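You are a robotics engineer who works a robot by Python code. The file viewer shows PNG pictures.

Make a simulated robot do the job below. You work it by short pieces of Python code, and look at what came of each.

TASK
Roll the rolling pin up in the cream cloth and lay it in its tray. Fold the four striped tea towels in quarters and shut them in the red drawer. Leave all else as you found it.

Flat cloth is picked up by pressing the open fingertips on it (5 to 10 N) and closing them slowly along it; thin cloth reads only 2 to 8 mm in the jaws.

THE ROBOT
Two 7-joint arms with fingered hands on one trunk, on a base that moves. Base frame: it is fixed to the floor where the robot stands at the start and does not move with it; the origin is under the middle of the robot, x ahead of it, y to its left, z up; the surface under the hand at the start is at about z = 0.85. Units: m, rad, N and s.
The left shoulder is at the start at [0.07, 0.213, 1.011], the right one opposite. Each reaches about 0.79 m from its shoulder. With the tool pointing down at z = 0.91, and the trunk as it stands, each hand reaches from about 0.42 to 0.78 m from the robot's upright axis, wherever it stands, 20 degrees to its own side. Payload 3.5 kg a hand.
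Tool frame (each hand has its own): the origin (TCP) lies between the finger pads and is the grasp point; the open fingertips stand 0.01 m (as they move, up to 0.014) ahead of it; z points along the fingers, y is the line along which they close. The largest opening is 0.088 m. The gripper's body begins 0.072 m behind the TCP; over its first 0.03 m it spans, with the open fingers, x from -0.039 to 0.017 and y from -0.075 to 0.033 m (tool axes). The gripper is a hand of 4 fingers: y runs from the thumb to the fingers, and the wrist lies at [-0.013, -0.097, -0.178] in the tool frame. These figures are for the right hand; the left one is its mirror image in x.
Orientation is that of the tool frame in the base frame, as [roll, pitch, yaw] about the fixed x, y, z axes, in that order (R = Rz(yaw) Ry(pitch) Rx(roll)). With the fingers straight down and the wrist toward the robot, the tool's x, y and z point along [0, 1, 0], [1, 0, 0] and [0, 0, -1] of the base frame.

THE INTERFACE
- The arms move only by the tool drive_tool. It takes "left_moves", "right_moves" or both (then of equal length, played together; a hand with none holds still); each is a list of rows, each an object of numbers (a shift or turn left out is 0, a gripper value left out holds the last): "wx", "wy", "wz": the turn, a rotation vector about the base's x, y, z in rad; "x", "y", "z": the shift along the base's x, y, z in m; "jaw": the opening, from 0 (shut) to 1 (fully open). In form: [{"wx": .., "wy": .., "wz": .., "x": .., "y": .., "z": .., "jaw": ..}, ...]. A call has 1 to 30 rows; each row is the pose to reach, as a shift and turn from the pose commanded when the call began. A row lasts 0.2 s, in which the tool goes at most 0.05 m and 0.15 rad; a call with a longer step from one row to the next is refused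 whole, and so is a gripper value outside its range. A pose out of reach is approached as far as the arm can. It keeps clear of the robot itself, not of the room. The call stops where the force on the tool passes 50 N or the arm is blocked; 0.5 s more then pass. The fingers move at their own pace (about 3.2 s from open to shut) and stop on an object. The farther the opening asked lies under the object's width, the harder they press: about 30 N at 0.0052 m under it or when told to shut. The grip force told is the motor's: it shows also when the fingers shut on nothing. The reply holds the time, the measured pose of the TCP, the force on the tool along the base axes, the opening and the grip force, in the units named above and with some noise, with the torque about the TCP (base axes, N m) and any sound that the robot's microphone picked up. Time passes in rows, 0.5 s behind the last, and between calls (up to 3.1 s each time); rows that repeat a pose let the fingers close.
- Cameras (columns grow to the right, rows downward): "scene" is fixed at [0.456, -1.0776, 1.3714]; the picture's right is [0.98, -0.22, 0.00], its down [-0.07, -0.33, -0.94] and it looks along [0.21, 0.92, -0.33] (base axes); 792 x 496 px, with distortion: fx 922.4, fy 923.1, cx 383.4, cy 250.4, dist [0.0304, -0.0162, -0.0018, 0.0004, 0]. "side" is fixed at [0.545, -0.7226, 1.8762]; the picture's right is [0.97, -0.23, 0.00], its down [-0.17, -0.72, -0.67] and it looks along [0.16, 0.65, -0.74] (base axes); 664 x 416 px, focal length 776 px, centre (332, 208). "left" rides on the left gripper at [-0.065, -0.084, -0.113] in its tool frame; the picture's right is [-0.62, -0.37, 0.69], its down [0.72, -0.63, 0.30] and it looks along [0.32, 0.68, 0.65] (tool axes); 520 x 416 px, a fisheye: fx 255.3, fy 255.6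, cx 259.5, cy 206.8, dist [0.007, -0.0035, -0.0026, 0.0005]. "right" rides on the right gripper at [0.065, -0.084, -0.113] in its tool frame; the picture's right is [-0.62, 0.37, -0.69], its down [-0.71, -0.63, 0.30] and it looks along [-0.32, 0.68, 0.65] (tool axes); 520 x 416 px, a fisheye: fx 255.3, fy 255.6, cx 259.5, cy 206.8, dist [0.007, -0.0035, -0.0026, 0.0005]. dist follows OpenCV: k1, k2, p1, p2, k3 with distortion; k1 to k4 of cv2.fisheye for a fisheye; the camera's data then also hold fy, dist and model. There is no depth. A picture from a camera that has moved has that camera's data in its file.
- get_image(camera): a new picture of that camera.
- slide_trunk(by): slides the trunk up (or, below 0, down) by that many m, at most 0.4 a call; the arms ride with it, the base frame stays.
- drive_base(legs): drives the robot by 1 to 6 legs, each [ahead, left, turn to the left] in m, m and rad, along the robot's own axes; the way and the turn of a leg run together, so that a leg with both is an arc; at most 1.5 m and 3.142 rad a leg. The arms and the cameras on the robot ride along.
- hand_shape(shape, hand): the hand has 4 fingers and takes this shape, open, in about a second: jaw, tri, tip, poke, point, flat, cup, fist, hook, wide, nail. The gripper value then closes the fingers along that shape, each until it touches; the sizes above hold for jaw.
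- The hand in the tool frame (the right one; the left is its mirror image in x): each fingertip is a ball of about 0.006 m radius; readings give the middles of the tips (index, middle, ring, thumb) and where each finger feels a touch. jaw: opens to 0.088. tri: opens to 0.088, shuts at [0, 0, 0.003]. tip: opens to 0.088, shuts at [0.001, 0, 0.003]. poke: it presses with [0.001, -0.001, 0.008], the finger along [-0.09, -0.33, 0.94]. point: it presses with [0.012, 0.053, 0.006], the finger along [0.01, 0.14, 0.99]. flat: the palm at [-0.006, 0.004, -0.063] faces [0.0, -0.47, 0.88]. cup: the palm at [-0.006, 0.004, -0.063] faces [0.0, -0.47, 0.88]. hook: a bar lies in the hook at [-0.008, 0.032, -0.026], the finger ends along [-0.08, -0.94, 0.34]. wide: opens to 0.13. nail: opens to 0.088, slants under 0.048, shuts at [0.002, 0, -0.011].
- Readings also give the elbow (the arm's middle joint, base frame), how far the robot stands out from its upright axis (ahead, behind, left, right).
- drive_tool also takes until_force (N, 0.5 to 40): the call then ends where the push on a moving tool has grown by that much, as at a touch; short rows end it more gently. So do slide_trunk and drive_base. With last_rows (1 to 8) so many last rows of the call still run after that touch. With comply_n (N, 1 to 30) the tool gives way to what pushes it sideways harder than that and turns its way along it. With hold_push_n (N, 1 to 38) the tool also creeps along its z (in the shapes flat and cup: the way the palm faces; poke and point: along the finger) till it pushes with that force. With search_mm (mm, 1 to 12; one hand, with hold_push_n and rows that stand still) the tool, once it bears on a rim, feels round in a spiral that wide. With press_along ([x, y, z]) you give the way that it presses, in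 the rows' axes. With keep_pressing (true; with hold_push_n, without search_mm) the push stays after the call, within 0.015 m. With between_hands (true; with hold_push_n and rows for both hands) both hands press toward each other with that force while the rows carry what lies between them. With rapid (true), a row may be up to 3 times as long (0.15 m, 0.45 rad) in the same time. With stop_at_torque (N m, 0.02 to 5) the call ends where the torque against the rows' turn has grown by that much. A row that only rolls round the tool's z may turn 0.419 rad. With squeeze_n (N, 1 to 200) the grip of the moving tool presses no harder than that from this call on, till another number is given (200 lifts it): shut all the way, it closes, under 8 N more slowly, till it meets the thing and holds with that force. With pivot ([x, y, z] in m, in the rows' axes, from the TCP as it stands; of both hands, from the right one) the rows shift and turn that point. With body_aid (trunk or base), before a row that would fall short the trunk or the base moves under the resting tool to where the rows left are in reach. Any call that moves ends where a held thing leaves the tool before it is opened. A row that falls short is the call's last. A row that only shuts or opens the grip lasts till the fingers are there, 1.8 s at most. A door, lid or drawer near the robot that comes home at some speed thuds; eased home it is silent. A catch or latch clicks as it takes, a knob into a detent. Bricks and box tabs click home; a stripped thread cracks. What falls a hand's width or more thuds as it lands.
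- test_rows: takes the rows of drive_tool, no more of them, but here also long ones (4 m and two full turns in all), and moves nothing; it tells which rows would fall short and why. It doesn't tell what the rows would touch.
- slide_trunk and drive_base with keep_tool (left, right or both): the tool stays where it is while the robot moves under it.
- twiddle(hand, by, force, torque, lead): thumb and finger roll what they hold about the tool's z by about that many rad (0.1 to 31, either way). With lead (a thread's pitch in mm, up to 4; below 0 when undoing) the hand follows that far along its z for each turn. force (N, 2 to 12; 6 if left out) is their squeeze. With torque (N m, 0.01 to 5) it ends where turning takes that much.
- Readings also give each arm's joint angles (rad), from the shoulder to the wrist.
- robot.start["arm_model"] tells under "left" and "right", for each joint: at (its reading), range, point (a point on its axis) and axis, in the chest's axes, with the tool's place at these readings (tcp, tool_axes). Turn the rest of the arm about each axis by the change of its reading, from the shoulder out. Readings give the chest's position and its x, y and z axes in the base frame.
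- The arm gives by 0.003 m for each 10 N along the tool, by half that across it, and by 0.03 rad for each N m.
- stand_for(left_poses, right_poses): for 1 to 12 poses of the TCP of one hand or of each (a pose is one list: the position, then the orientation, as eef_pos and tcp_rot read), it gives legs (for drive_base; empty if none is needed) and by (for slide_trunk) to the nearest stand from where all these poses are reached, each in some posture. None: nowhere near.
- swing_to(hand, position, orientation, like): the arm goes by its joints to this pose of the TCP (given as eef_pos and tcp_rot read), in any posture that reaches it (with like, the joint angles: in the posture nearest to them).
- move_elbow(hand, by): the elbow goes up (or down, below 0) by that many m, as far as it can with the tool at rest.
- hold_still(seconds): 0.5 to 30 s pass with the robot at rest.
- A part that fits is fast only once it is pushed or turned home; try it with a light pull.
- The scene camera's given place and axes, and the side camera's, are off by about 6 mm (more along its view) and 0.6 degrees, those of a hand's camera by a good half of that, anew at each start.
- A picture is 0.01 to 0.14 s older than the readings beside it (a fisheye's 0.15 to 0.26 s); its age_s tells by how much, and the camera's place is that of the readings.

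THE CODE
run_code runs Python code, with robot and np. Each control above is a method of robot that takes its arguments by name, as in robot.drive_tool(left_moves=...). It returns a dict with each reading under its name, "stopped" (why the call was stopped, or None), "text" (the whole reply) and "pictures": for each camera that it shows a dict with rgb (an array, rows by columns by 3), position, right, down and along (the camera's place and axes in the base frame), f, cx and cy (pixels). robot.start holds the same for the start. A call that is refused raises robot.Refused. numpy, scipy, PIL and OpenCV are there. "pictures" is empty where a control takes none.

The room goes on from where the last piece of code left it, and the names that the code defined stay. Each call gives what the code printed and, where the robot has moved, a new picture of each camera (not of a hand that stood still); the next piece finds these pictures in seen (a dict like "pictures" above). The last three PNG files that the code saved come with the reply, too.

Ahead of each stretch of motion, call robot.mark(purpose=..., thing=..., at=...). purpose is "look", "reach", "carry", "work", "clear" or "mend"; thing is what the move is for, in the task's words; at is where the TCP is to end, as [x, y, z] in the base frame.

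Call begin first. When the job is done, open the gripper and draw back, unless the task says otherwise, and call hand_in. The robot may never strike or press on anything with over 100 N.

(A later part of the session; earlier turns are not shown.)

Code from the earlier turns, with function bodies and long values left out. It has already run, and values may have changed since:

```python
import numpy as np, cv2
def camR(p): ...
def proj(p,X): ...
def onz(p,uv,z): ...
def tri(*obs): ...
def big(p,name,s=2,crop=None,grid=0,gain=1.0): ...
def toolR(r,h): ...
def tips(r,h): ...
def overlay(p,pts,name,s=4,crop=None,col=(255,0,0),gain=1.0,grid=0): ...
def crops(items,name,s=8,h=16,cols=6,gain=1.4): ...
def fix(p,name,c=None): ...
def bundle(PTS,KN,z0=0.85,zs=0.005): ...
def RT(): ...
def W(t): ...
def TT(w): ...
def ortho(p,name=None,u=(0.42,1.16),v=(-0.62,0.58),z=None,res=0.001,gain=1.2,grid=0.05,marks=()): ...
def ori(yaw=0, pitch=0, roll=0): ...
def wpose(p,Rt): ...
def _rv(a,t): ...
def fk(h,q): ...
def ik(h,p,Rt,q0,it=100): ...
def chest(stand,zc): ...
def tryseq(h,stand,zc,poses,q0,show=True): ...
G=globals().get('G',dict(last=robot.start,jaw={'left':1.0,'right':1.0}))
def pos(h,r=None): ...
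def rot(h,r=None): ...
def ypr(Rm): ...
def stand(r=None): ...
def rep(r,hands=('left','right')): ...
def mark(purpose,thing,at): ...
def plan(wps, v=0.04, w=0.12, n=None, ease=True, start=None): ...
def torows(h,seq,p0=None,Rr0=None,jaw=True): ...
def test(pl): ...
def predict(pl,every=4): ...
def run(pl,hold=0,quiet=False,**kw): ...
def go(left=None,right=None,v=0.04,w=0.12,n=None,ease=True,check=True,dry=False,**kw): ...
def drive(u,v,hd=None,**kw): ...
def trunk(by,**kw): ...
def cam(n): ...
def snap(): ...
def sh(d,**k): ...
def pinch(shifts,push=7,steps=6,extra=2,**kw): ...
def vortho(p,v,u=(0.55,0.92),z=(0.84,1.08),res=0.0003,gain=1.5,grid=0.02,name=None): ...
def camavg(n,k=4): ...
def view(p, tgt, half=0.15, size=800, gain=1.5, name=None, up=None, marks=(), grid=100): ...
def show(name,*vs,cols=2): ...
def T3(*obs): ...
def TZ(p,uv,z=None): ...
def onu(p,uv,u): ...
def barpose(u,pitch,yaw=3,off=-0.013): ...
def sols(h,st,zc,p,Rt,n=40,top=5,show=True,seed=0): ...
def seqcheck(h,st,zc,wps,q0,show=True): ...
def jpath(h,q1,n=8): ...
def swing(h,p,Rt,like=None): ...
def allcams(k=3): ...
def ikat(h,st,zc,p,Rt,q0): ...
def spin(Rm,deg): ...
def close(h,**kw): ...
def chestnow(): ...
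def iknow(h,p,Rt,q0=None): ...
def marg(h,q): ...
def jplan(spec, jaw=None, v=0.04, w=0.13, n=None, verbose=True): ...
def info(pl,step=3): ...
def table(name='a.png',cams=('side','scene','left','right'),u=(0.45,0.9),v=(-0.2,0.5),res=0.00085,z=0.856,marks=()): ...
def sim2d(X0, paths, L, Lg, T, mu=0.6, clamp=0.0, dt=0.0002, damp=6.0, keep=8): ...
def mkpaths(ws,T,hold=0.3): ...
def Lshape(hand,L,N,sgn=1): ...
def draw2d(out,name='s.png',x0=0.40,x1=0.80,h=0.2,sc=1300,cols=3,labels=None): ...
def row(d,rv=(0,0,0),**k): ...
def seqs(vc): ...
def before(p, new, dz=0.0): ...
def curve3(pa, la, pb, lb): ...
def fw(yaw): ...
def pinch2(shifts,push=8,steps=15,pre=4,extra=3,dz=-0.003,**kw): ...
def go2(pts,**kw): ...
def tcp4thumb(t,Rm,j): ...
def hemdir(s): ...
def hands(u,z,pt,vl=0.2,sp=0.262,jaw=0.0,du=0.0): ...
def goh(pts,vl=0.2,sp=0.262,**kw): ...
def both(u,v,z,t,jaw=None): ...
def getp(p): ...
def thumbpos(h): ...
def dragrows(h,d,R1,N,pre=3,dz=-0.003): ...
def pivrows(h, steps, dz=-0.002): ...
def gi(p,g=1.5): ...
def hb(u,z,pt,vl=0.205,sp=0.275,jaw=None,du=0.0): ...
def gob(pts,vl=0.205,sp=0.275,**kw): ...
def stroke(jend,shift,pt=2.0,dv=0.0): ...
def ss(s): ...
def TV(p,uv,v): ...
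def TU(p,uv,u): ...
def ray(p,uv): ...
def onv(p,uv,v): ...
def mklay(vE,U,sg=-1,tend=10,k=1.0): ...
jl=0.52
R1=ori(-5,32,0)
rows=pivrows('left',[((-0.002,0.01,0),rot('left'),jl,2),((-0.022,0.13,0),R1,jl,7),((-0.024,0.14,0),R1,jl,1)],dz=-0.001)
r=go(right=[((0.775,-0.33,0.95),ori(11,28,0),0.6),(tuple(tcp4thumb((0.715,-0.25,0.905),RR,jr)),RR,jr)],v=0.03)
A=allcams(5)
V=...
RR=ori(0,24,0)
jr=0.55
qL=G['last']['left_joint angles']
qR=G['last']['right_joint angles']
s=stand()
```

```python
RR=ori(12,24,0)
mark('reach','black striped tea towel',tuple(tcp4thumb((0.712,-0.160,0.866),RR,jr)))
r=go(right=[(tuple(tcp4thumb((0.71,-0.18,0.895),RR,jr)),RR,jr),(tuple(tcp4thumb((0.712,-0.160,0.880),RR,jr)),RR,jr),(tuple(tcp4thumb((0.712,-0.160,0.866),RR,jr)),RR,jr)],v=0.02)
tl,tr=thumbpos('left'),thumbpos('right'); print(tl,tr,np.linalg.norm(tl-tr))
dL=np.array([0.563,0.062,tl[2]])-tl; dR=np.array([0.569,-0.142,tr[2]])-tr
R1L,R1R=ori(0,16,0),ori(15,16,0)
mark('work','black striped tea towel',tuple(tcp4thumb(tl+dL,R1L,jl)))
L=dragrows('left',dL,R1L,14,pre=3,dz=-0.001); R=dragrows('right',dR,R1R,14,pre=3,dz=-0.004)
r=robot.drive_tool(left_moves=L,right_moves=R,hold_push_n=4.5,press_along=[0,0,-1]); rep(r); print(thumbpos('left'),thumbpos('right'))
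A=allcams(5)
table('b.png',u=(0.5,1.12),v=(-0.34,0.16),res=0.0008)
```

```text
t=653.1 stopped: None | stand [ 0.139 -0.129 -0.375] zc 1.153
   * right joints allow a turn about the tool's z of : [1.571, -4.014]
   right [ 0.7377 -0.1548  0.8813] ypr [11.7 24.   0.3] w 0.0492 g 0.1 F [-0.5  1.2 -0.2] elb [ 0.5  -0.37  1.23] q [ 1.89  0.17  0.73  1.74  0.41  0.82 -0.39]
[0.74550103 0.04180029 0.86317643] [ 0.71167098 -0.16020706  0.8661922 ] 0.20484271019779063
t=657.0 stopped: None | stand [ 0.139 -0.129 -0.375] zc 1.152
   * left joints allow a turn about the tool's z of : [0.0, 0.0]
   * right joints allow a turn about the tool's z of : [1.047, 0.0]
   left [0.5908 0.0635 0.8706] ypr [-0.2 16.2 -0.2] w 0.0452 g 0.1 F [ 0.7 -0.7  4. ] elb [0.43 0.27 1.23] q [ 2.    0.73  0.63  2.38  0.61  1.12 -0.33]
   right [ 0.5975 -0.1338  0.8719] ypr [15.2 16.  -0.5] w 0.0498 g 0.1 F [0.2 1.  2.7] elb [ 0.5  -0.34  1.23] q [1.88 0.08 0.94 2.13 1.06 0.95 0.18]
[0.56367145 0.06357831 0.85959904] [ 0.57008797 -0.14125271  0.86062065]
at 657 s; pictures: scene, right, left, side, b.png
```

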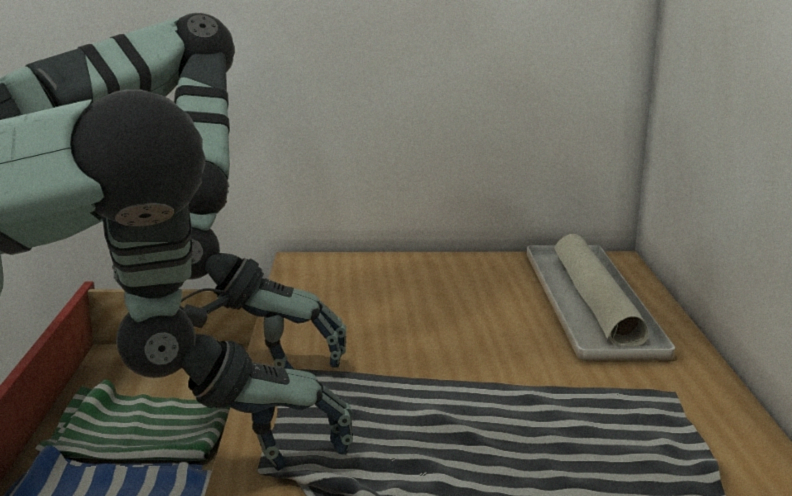

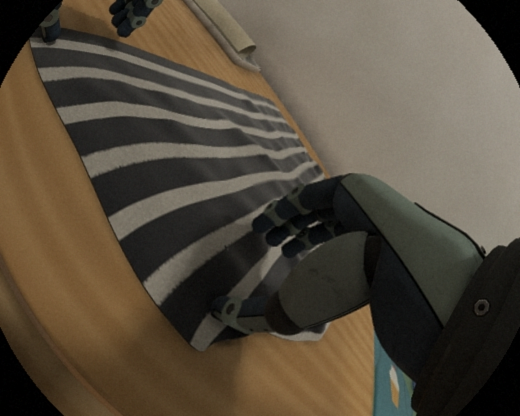

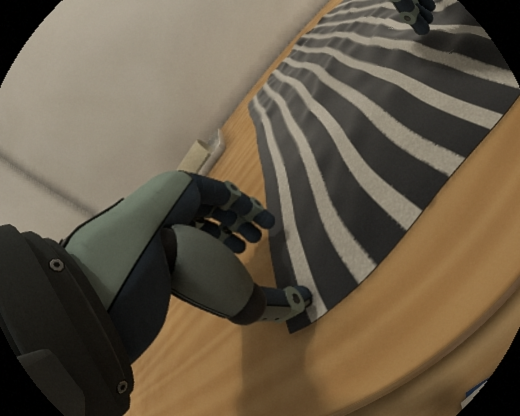

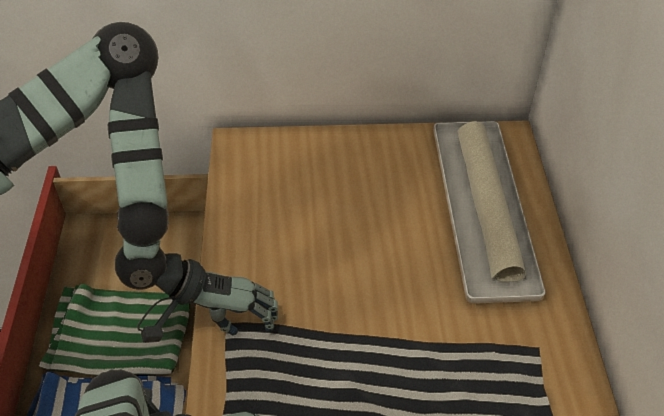

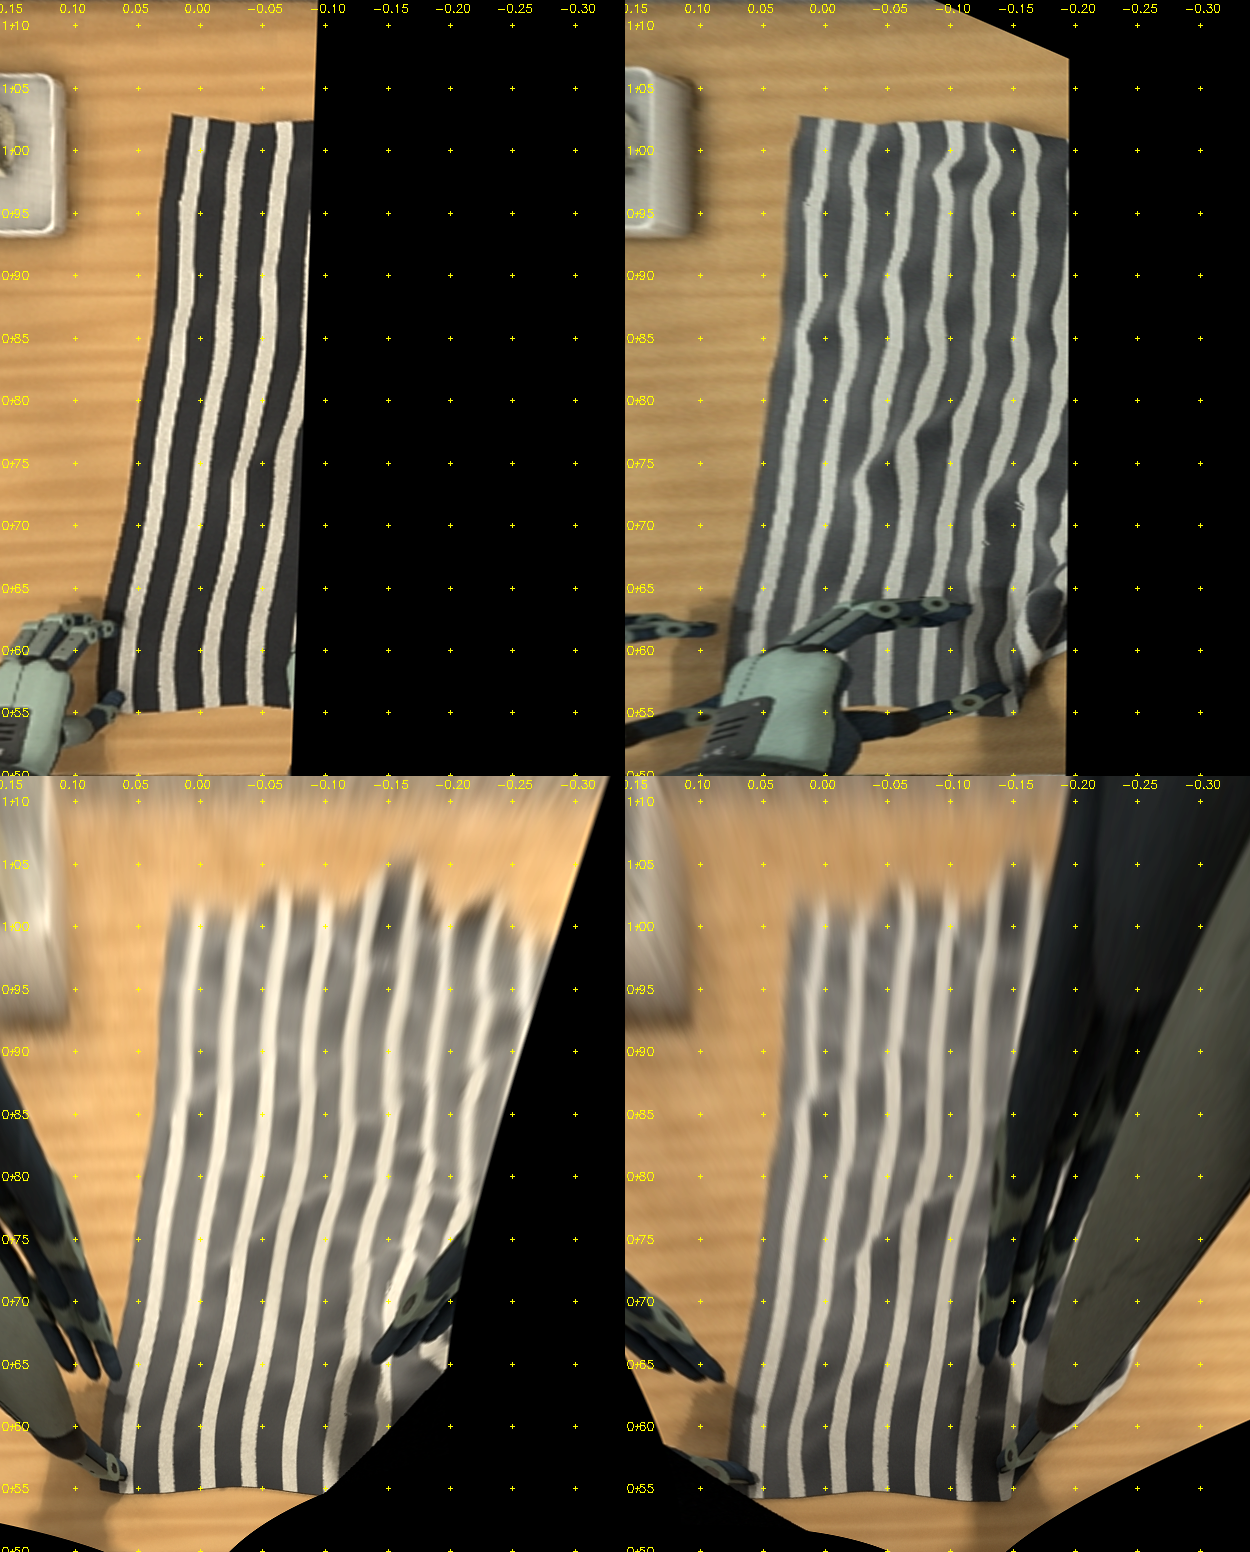

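```python
mark('reach','black striped tea towel',(0.785,0.016,0.92))
r=go(left=[((0.595,0.063,0.895),ori(0,15,0),0.52),((0.68,0.04,0.935),ori(-2,8,0),0.62),((0.765,0.018,0.935),ori(-3,2,0),0.7)],
     right=[((0.602,-0.136,0.896),ori(14,15,0),0.55),((0.68,-0.195,0.935),ori(5,8,0),0.62),((0.755,-0.245,0.935),ori(-3,2,0),0.7)],v=0.03)
A=allcams(6)
table('b.png',u=(0.5,1.08),v=(-0.36,0.14),res=0.00075)
```

```text
t=660.0 stopped: None | stand [ 0.139 -0.129 -0.375] zc 1.152
   * left joints allow a turn about the tool's z of : [1.745, -1.222]
   * right joints allow a turn about the tool's z of : [1.047, -1.92]
   left [0.7661 0.0145 0.9321] ypr [-2.9  1.8  0.2] w 0.062 g 0.0 F [-0.4 -0.7  0.3] elb [0.47 0.18 1.26] q [ 2.03  0.39  0.84  1.54  0.72  0.16 -0.47]
   right [ 0.7544 -0.2456  0.9331] ypr [-3.2  1.8  0.3] w 0.0611 g 0.0 F [-1.   0.7  0.1] elb [ 0.48 -0.41  1.25] q [ 1.99  0.33  0.95  1.54  0.89  0.24 -0.31]
at 660 s; pictures: scene, right, left, side, b.png
```

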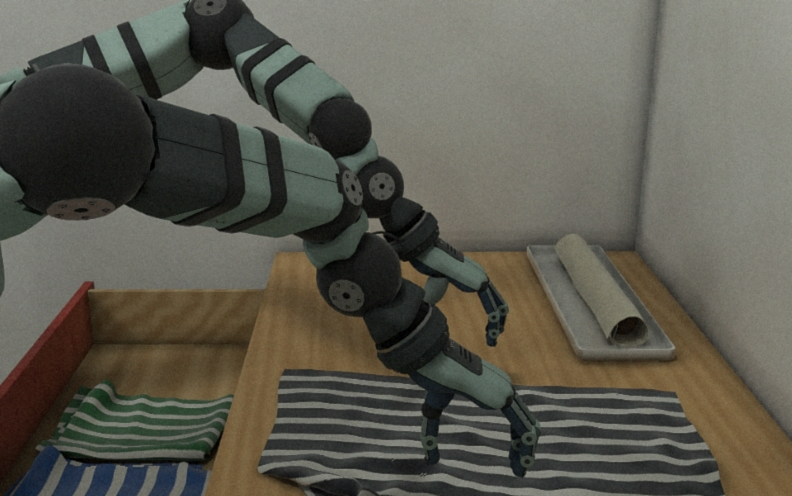

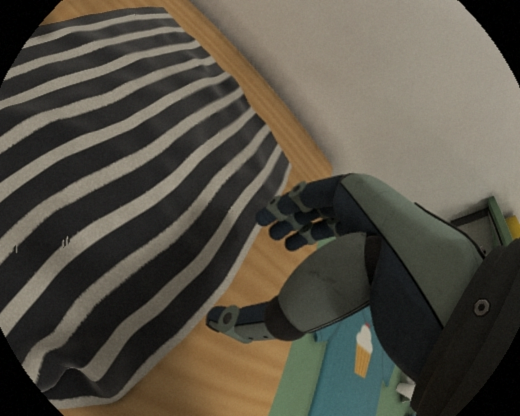

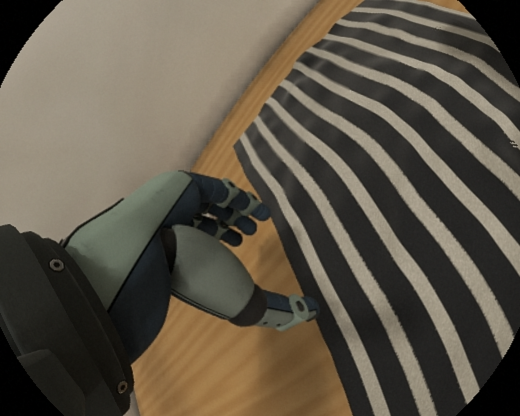

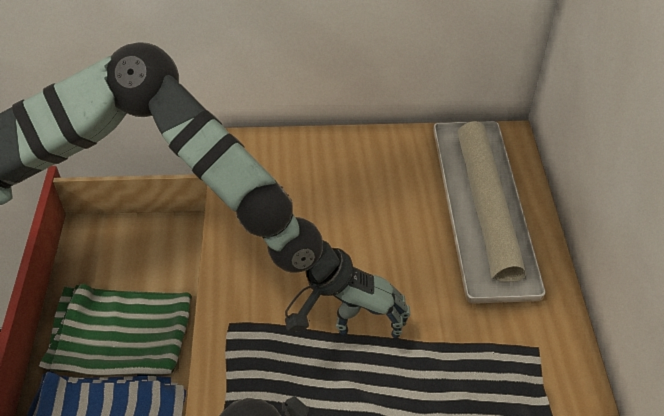

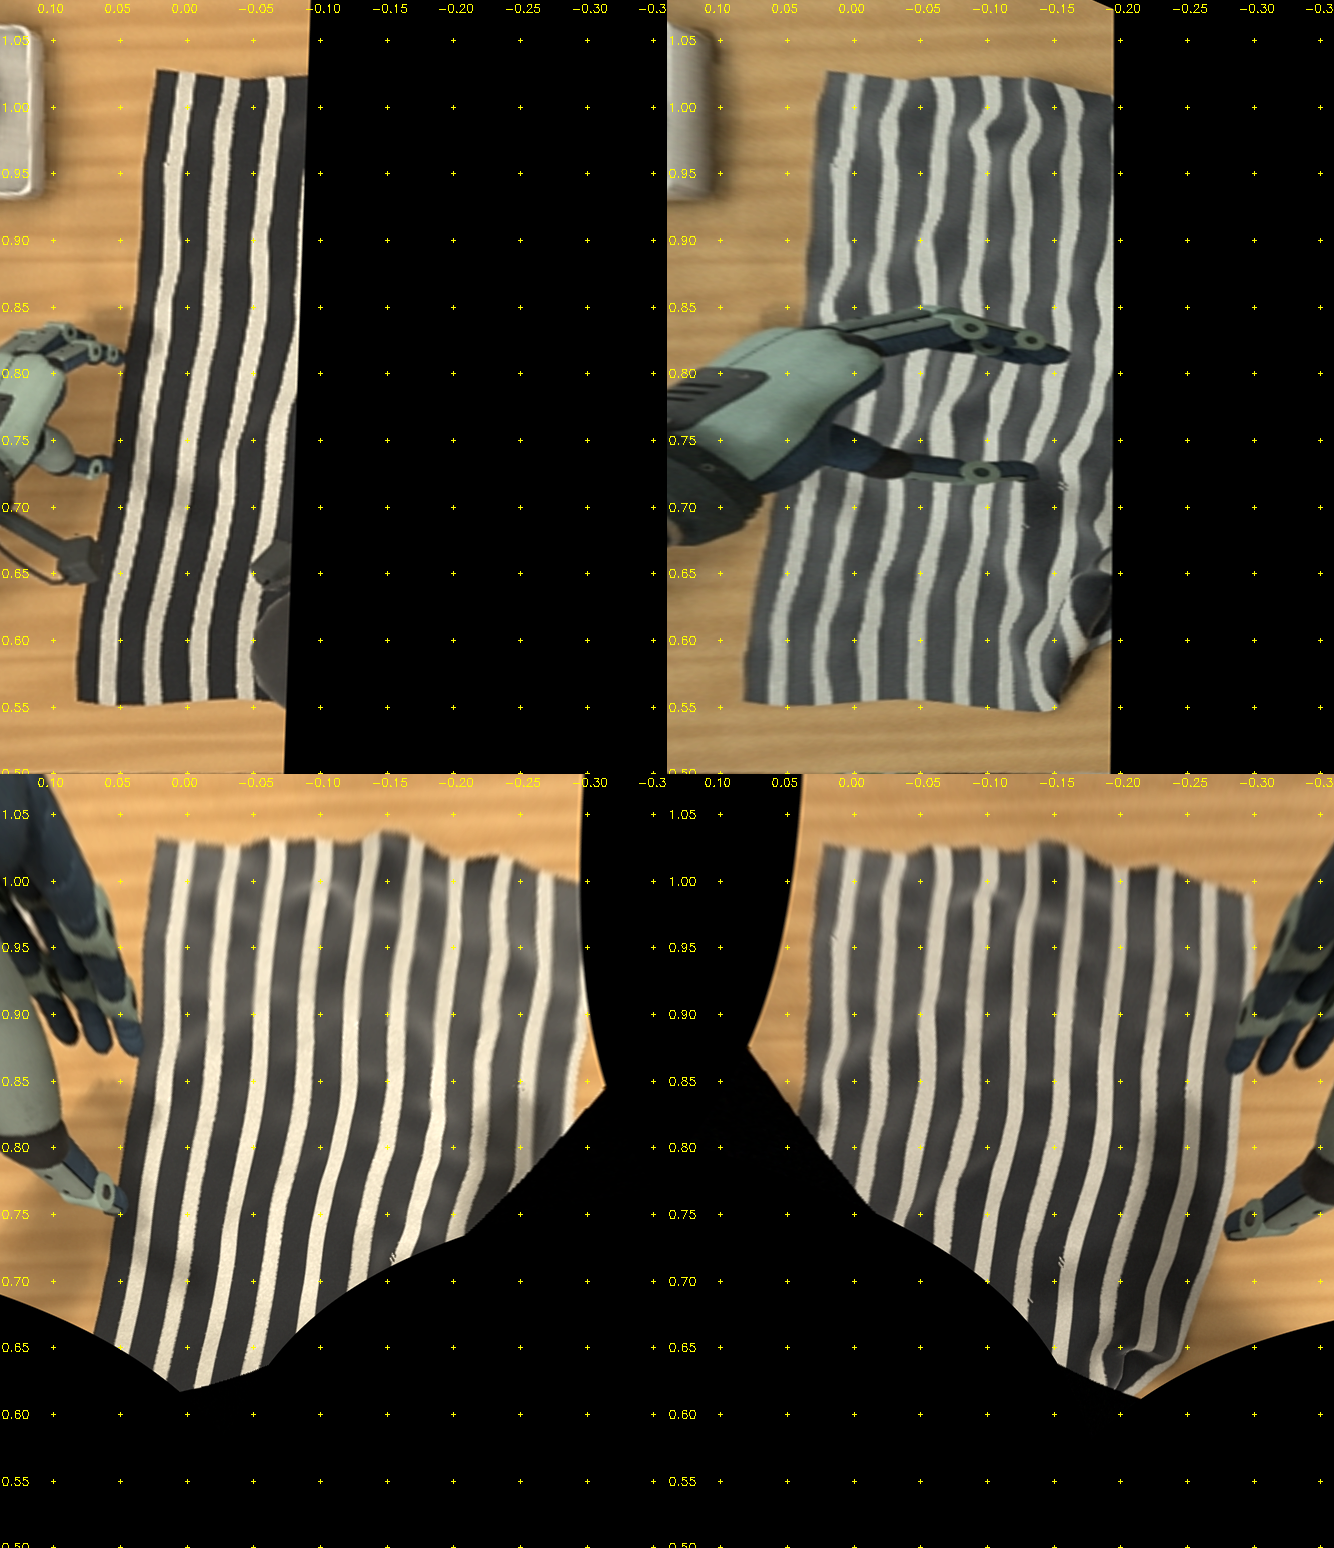

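```python
mark('reach','black striped tea towel',(0.794,0.012,0.868))
r=go(left=[((0.79,0.012,0.895),ori(-6,1,0),0.66),((0.794,0.012,0.868),ori(-6,1,0),0.66)],right=[((0.765,-0.251,0.893),ori(-6,1,0),0.66),((0.767,-0.252,0.866),ori(-6,1,0),0.66)],v=0.018)
mark('work','black striped tea towel',(0.794,0.012,0.864))
r=pinch2({'left':(0,0,0),'right':(0,0,0)},push=7.5,steps=12); r=G['last']; print(r['stopped'],r['left_fingertips'],r['right_fingertips'])
A=allcams(2)
show('a.png',view(A['left'],pos('left'),half=0.1,size=700,gain=2),view(A['right'],pos('right'),half=0.1,size=700,gain=2))
```

```text
t=661.6 stopped: None | stand [ 0.139 -0.129 -0.375] zc 1.153
   * left joints allow a turn about the tool's z of : [1.222, -0.873]
   * right joints allow a turn about the tool's z of : [0.873, -1.745]
   left [0.7943 0.0121 0.8681] ypr [-6.1  1.   0.3] w 0.0584 g 0.1 F [-0.4 -0.6  0.5] elb [0.49 0.16 1.21] q [ 1.84  0.33  0.81  1.31  0.58  0.14 -0.61]
   right [ 0.767  -0.2522  0.8662] ypr [-5.8  1.1  0. ] w 0.0578 g 0.1 F [-1.   1.4 -0.4] elb [ 0.5  -0.4   1.21] q [ 1.83  0.29  0.92  1.41  0.81  0.3  -0.34]
t=665.2 stopped: stopped in row 8 (left hand): the held thing left the tool; the commanded pose is now the measured one | stand [ 0.139 -0.129 -0.375] zc 1.153
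   * left_mean force : [-0.04, -0.69, 6.87]
   * right_mean force : [-0.58, 1.26, 6.62]
   * left joints allow a turn about the tool's z of : [1.222, -0.873]
   * right joints allow a turn about the tool's z of : [0.873, -1.745]
   * stopped in row 8 (left hand) : the held thing left the tool; the commanded pose is now the measured one
   left [0.7967 0.0109 0.8662] ypr [-6.1  1.3  0.1] w 0.0422 g 0.0 F [-1.5 -0.   4.9] elb [0.49 0.16 1.21] q [ 1.83  0.32  0.81  1.3   0.57  0.13 -0.61]
   right [ 0.7686 -0.2519  0.8608] ypr [-5.8  1.2  0. ] w 0.0182 g 8.9 F [-0.7  0.9  1.5] elb [ 0.5  -0.4   1.21] q [ 1.81  0.28  0.91  1.39  0.8   0.3  -0.34]
stopped in row 8 (left hand): the held thing left the tool; the commanded pose is now the measured one [[-0.0051, 0.0308, 0.0038], [0.0092, 0.0269, 0.0043], [0.0229, 0.0251, 0.0], [0.0, -0.0281, 0.0018]] [[0.0052, 0.0115, 0.0023], [-0.0092, 0.0146, 0.0018], [-0.023, 0.0129, 0.0002], [0.0008, -0.0029, -0.001]]
at 665 s; pictures: scene, right, left, side, a.png
```

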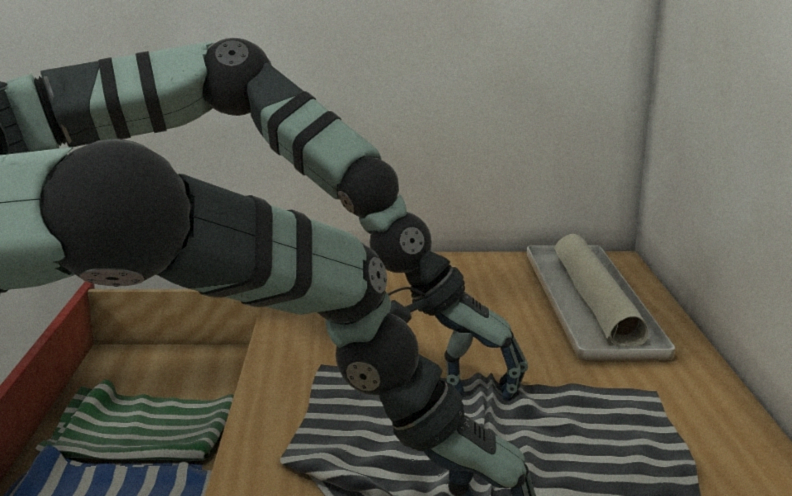

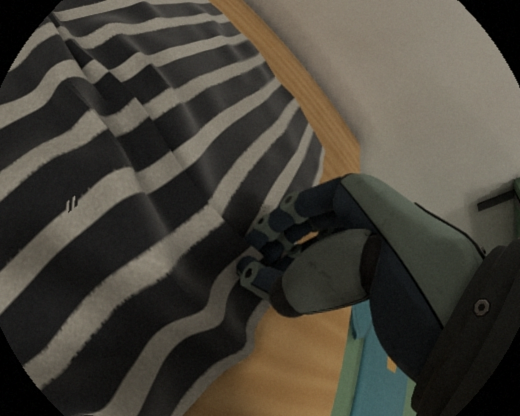

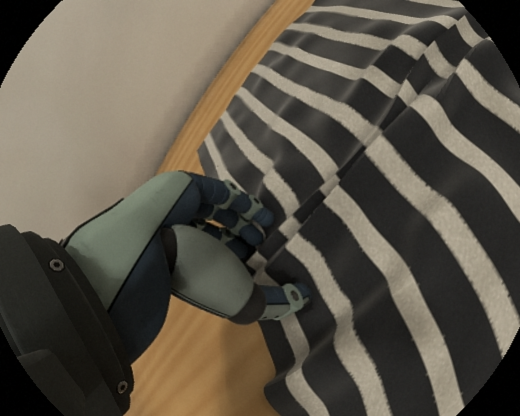

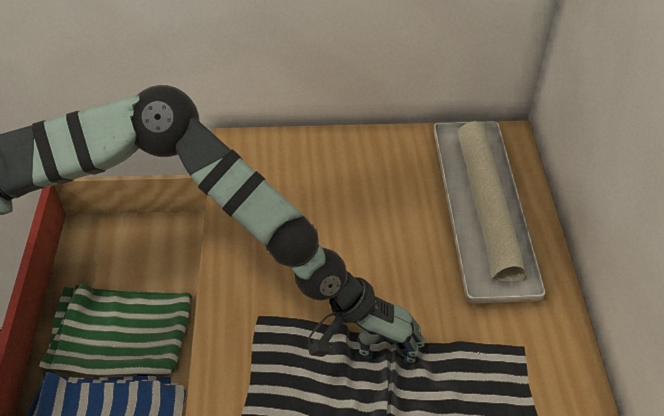

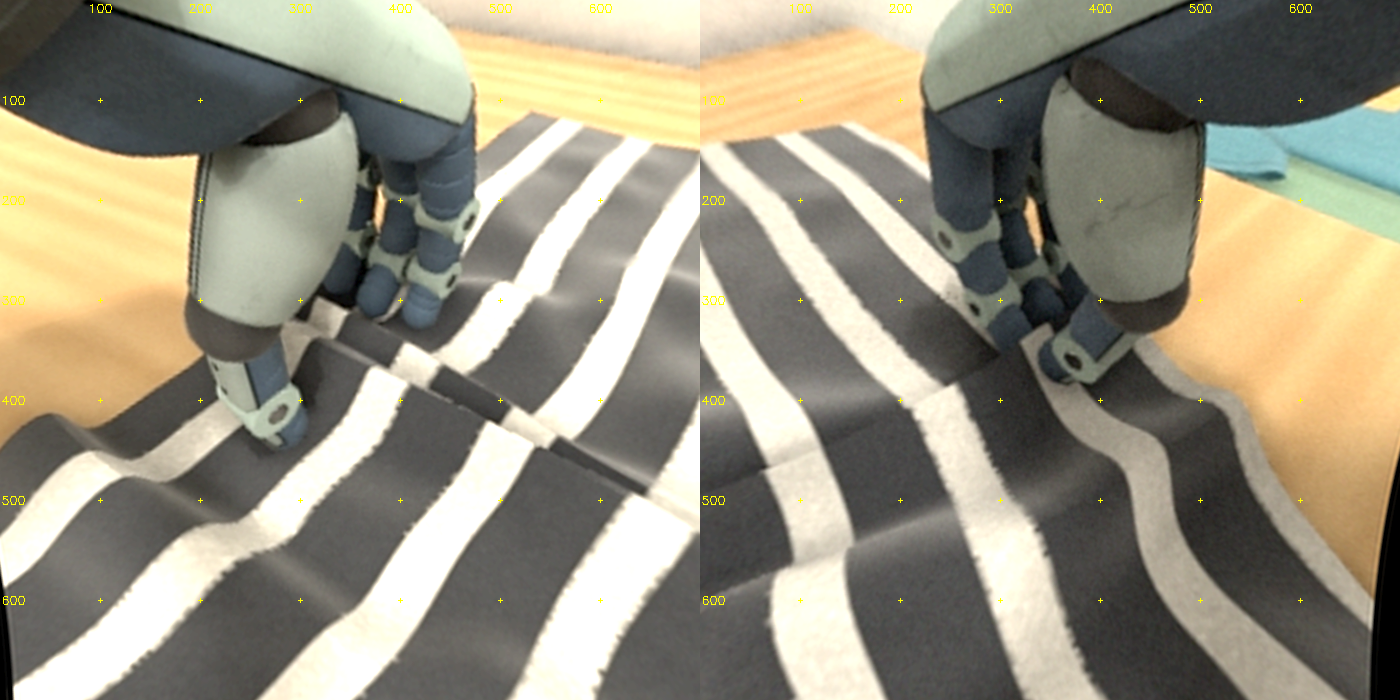

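```python
table('b.png',u=(0.5,1.08),v=(-0.2,0.14),res=0.00075,cams=('side','scene'))
L=[sh((0,0,-0.001),jaw=j) for j in (0.3,0.2,0.1,0.0,0.0,0.0,0.0,0.0,0.0,0.0)]
R=[sh((0,0,-0.001),jaw=j) for j in (0.05,0.0,0.0,0.0,0.0,0.0,0.0,0.0,0.0,0.0)]
r=robot.drive_tool(left_moves=L,right_moves=R,hold_push_n=7); rep(r); print(r['stopped'],r['left_fingertips'],r['right_fingertips'])
A=allcams(2)
show('a.png',view(A['left'],pos('left'),half=0.1,size=700,gain=2),view(A['right'],pos('right'),half=0.1,size=700,gain=2))
table('c.png',u=(0.5,1.08),v=(-0.2,0.14),res=0.00075,cams=('side','scene'))
```

```text
t=682.1 stopped: None | stand [ 0.139 -0.129 -0.375] zc 1.153
   * left_mean force : [0.24, -0.5, 7.0]
   * right_mean force : [-0.54, 0.65, 7.01]
   * left joints allow a turn about the tool's z of : [1.222, -0.873]
   * right joints allow a turn about the tool's z of : [0.873, -1.745]
   left [0.7961 0.0106 0.866 ] ypr [-6.1  1.2  0.1] w 0.0389 g 0.1 F [-0.4 -0.5  7. ] elb [0.49 0.16 1.21] q [ 1.83  0.31  0.8   1.29  0.56  0.13 -0.61]
   right [ 0.7685 -0.2518  0.862 ] ypr [-5.9  1.5  0.1] w 0.005 g 30.3 F [-0.9  0.4  7.1] elb [ 0.5  -0.4   1.21] q [ 1.82  0.28  0.9   1.39  0.79  0.3  -0.34]
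None [[-0.0048, 0.0253, 0.0029], [0.0082, 0.0248, 0.0031], [0.0229, 0.0251, 0.0], [0.0, -0.0253, 0.0028]] [[0.0072, 0.0099, 0.0024], [-0.0083, 0.009, 0.0036], [-0.0228, 0.0049, 0.0005], [-0.0003, 0.004, -0.0026]]
at 682 s; pictures: scene, right, left, side, b.png, a.png, c.png
```

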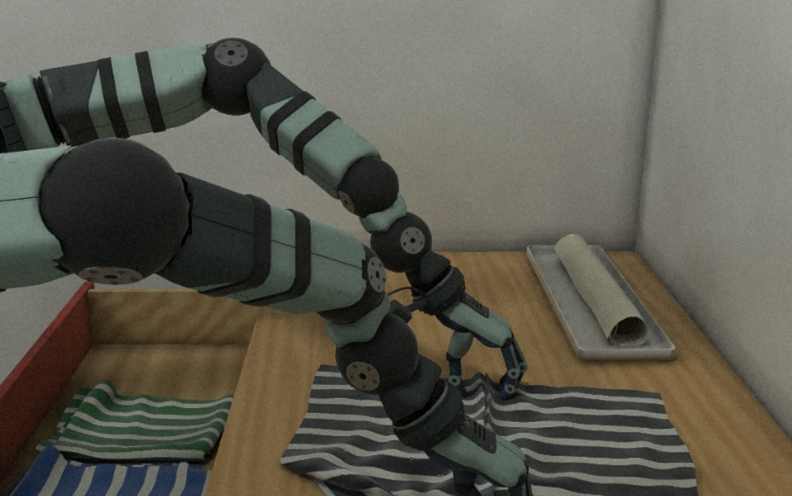

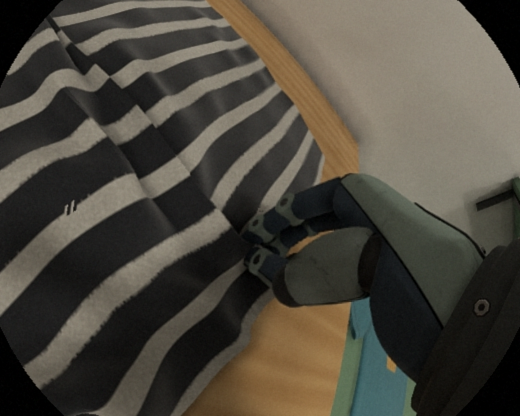

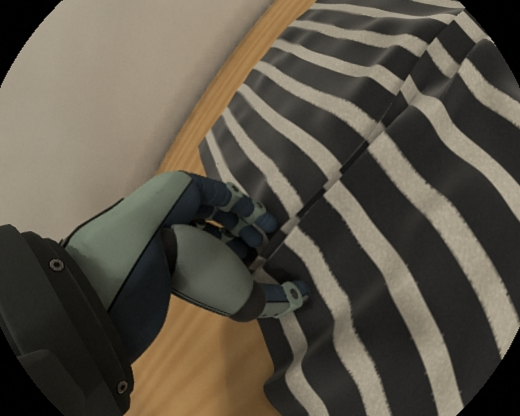

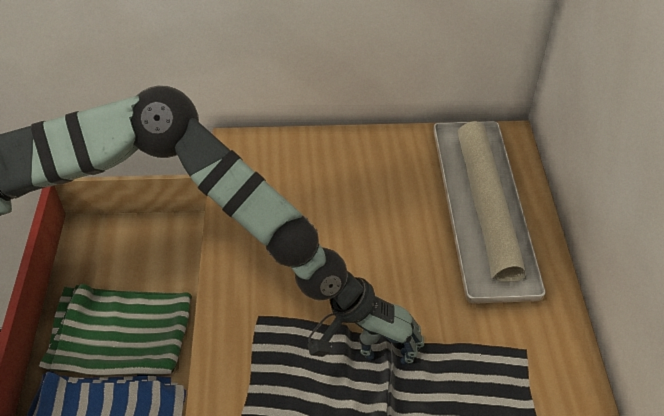

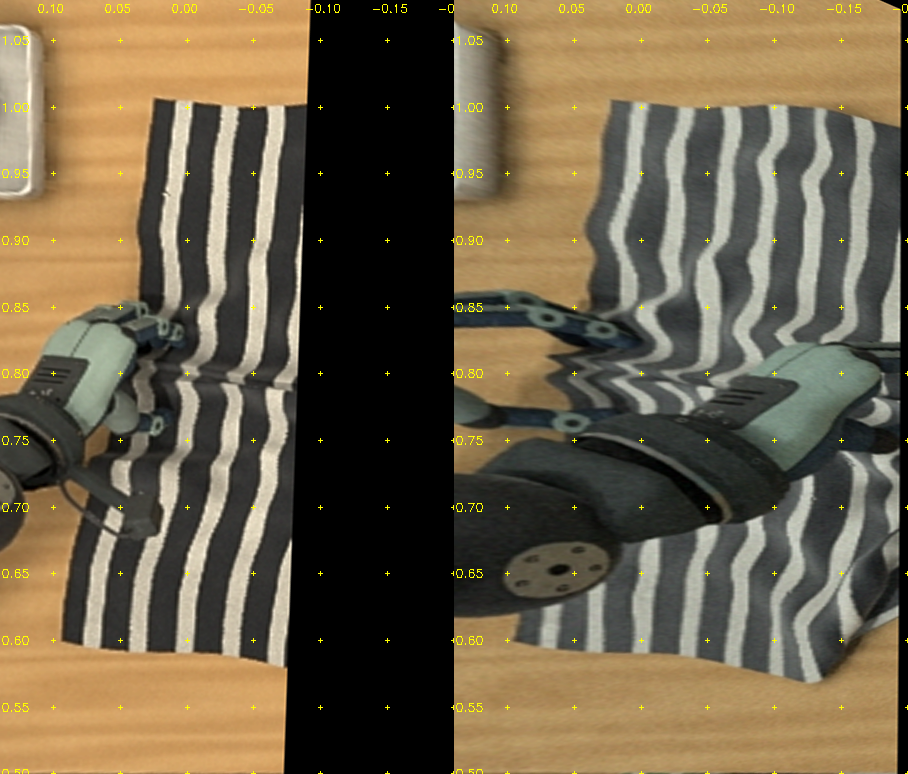

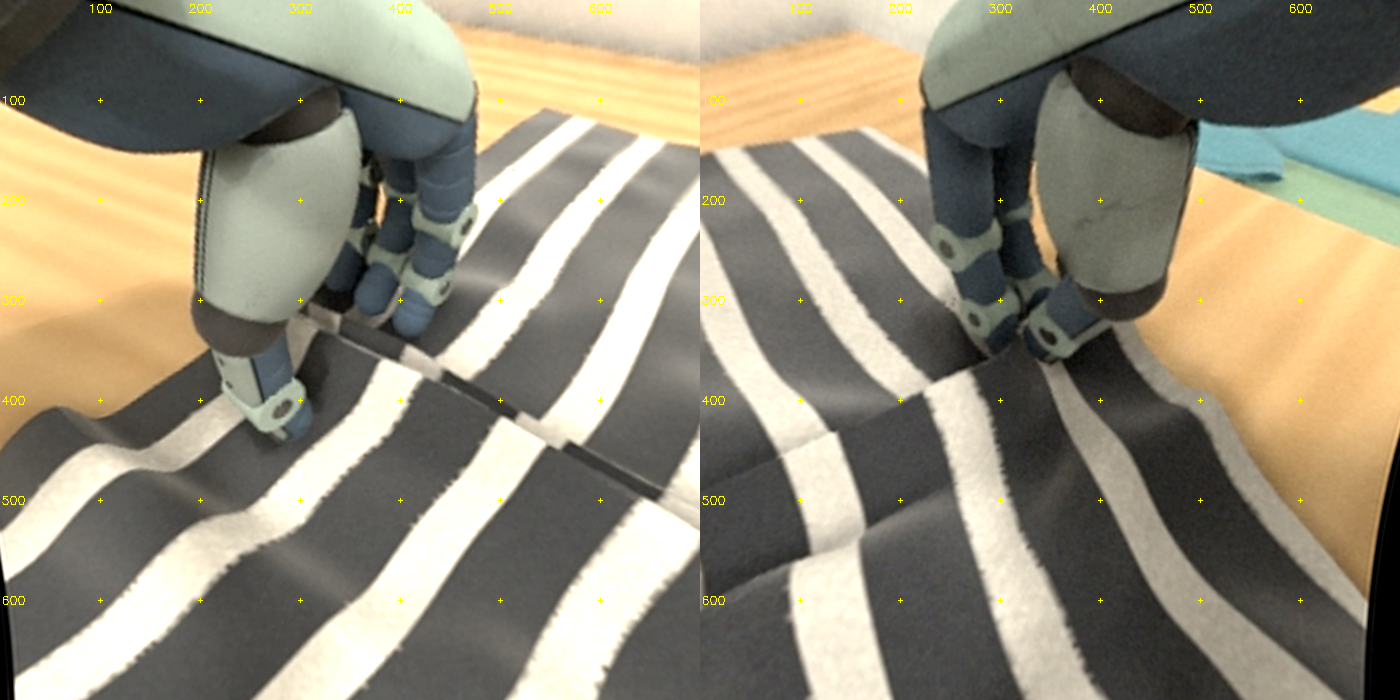

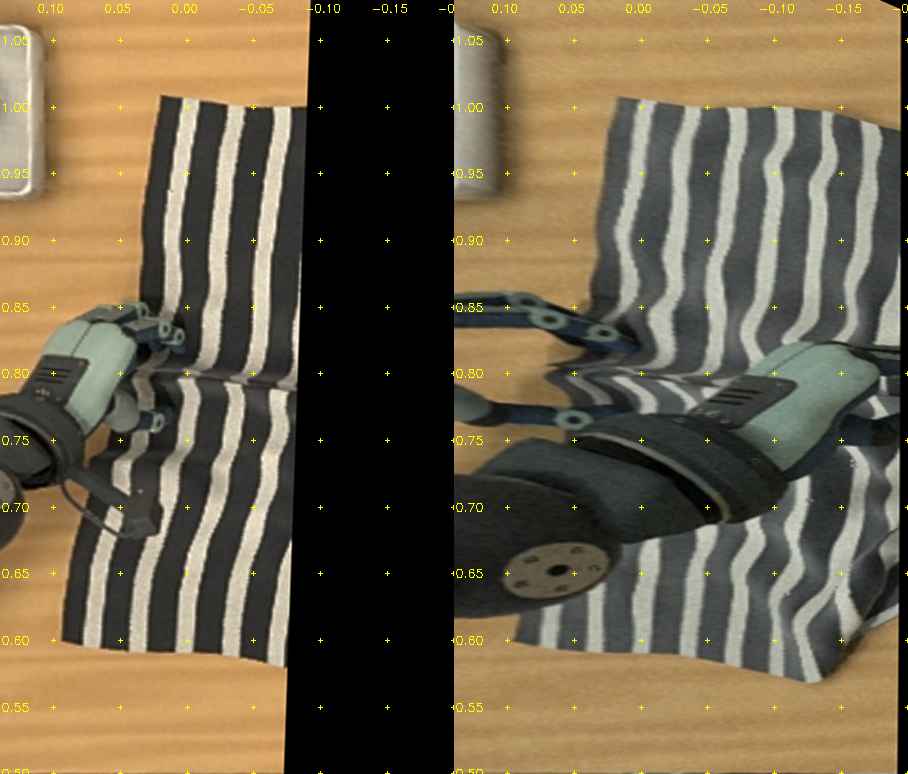

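```python
L=[sh((0,0,-0.0005*(i%2)-0.0005),jaw=j) for i,j in enumerate((0.38,0.32,0.26,0.2,0.14,0.08,0.02,0.0,0.0,0.0))]
r=robot.drive_tool(left_moves=L,hold_push_n=7.5); rep(r); print(r['stopped'],r['left_fingertips'],r['right_fingertips'])
A=allcams(3)
show('a.png',view(A['left'],pos('left'),half=0.06,size=700,gain=2),view(A['right'],pos('right'),half=0.06,size=700,gain=2.4))
table('c.png',u=(0.5,1.08),v=(-0.2,0.14),res=0.00075,cams=('side','scene'))
```

```text
t=723.0 stopped: None | stand [ 0.139 -0.129 -0.375] zc 1.153
   * left joints allow a turn about the tool's z of : [1.222, -0.873]
   left [0.7959 0.0106 0.8663] ypr [-6.1  1.2  0.1] w 0.038 g 0.1 F [ 0.2 -0.6  7.7] elb [0.49 0.15 1.21] q [ 1.84  0.31  0.79  1.29  0.56  0.12 -0.6 ]
   right [ 0.7682 -0.2519  0.8621] ypr [-5.9  1.5  0.1] w 0.005 g 30.1 F [0.  0.8 5.9] elb [ 0.5  -0.4   1.21] q [ 1.82  0.28  0.9   1.39  0.8   0.3  -0.34]
None [[-0.0048, 0.0253, 0.0029], [0.0086, 0.0254, 0.0024], [0.0229, 0.0251, 0.0], [0.0, -0.0253, 0.0028]] [[0.0076, 0.0102, 0.0037], [-0.0083, 0.009, 0.0036], [-0.0228, 0.0049, 0.0005], [-0.0003, 0.004, -0.0026]]
at 723 s; pictures: scene, side, a.png, c.png
```

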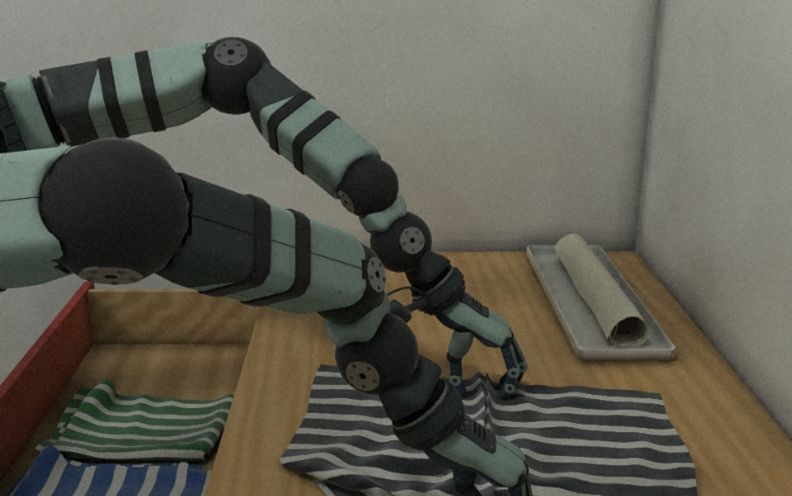

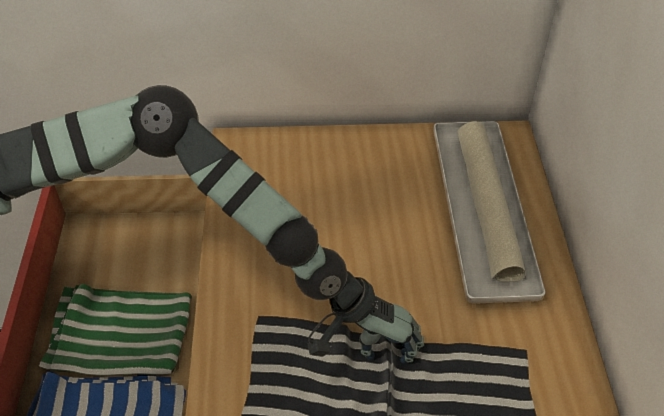

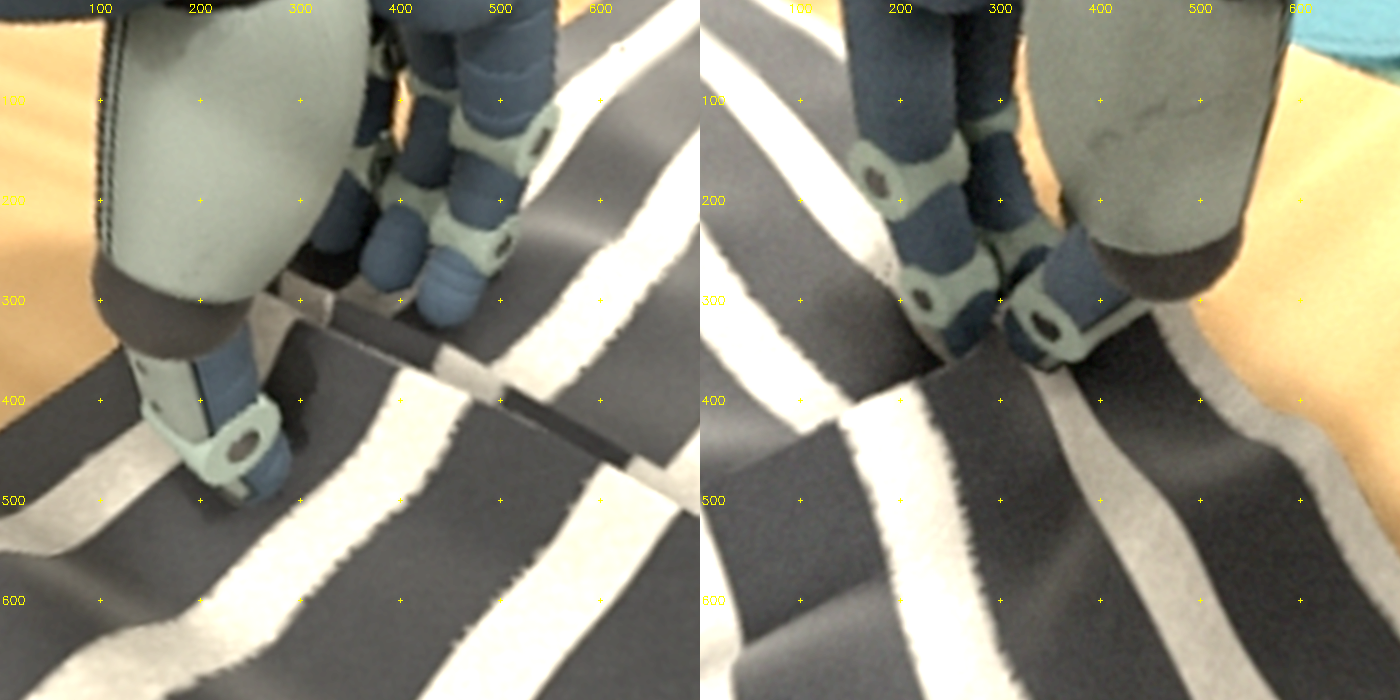

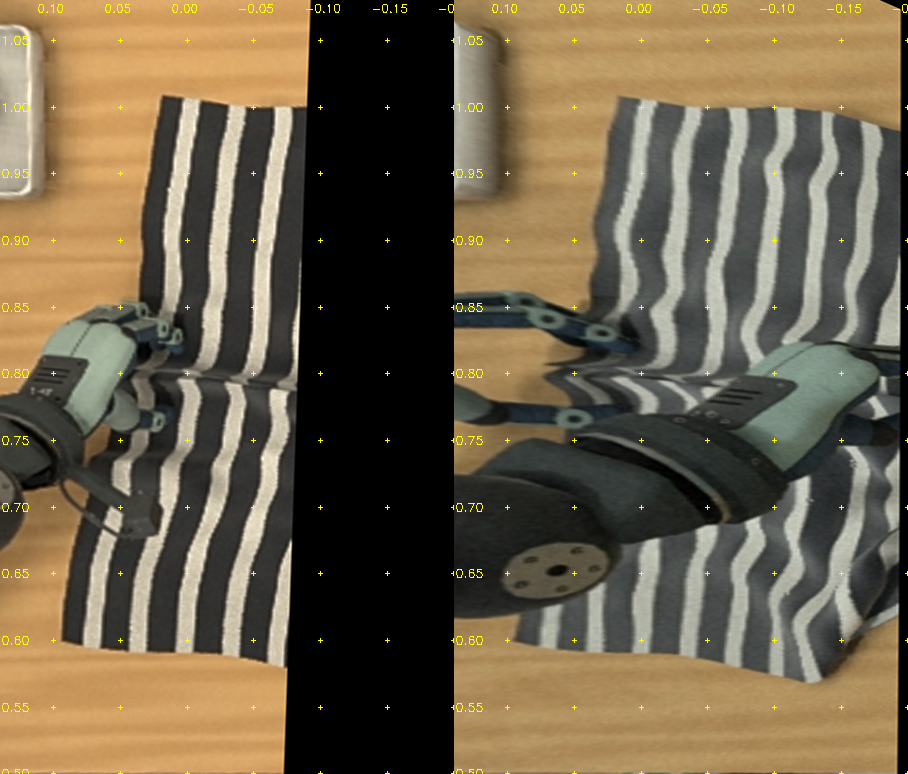

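```python
print(r['text'])
r=robot.drive_tool(left_moves=[sh((0,0,0.0005),jaw=0.48),sh((0,0,0.0),jaw=0.0),sh((0,0,0),jaw=0.0)]); rep(r); print(r['stopped'],r['left_fingertips'])
A=allcams(3)
show('a.png',view(A['left'],pos('left'),half=0.06,size=700,gain=2),view(A['right'],pos('right'),half=0.06,size=700,gain=2.4))
```

```text
clock: 723.0
left_eef_pos: [0.7818, -0.1497, 0.8663]
left_tcp_rot: [3.121, -0.002, 1.262]
left_contact_force: [0.1, -0.6, 7.7]
left_ft_torque: [0.11, 0.2, 0.05]
left_width: 0.038
left_grip_force: 0.1
left_shape: jaw
left_fingertips: [[-0.0048, 0.0253, 0.0029], [0.0086, 0.0254, 0.0024], [0.0229, 0.0251, 0.0], [0.0, -0.0253, 0.0028]]
left_joint angles: [1.838, 0.312, 0.791, 1.292, 0.562, 0.124, -0.599]
left_elbow: [0.515, 0.052, 1.21]
right_eef_pos: [0.7019, -0.4012, 0.8621]
right_tcp_rot: [3.115, -0.002, 1.265]
right_contact_force: [0.2, 0.8, 5.9]
right_ft_torque: [-0.17, -0.16, -0.11]
right_width: 0.005
right_grip_force: 30.1
right_shape: jaw
right_fingertips: [[0.0076, 0.0102, 0.0037], [-0.0083, 0.009, 0.0036], [-0.0228, 0.0049, 0.0005], [-0.0003, 0.004, -0.0026]]
right_joint angles: [1.815, 0.276, 0.904, 1.393, 0.796, 0.304, -0.337]
right_elbow: [0.4051, -0.492, 1.2059]
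left joints allow a turn about the tool's z of: [1.222, -0.873]
trunk travel left (down, up): [-0.716, 0.124]
robot x, y, heading: [0.1106, -0.154, -0.209]
stands out: [0.71, 0.26, 0.36, 0.35]
chest position: [0.1152, -0.1548, 1.1531]
chest axes: [[0.9791, -0.2036, -0.0024], [0.2036, 0.9791, 0.0001], [0.0023, -0.0006, 1.0]]
t=726.6 stopped: None | stand [ 0.139 -0.129 -0.375] zc 1.153
   * left joints allow a turn about the tool's z of : [1.222, -0.873]
   left [0.7956 0.0106 0.8657] ypr [-6.   1.4  0.2] w 0.0 g 30.4 F [-0.7 -0.9  7.8] elb [0.49 0.15 1.21] q [ 1.84  0.31  0.79  1.3   0.56  0.13 -0.6 ]
   right [ 0.7681 -0.2519  0.8621] ypr [-5.9  1.5  0.1] w 0.005 g 29.8 F [-0.3  0.8  6.2] elb [ 0.5  -0.4   1.21] q [ 1.82  0.28  0.9   1.39  0.79  0.3  -0.34]
None [[-0.005, 0.0015, 0.0027], [0.0094, 0.0003, 0.0024], [0.0227, -0.0018, 0.0002], [-0.0003, -0.0108, 0.0019]]
at 727 s; pictures: scene, left, side, a.png
```

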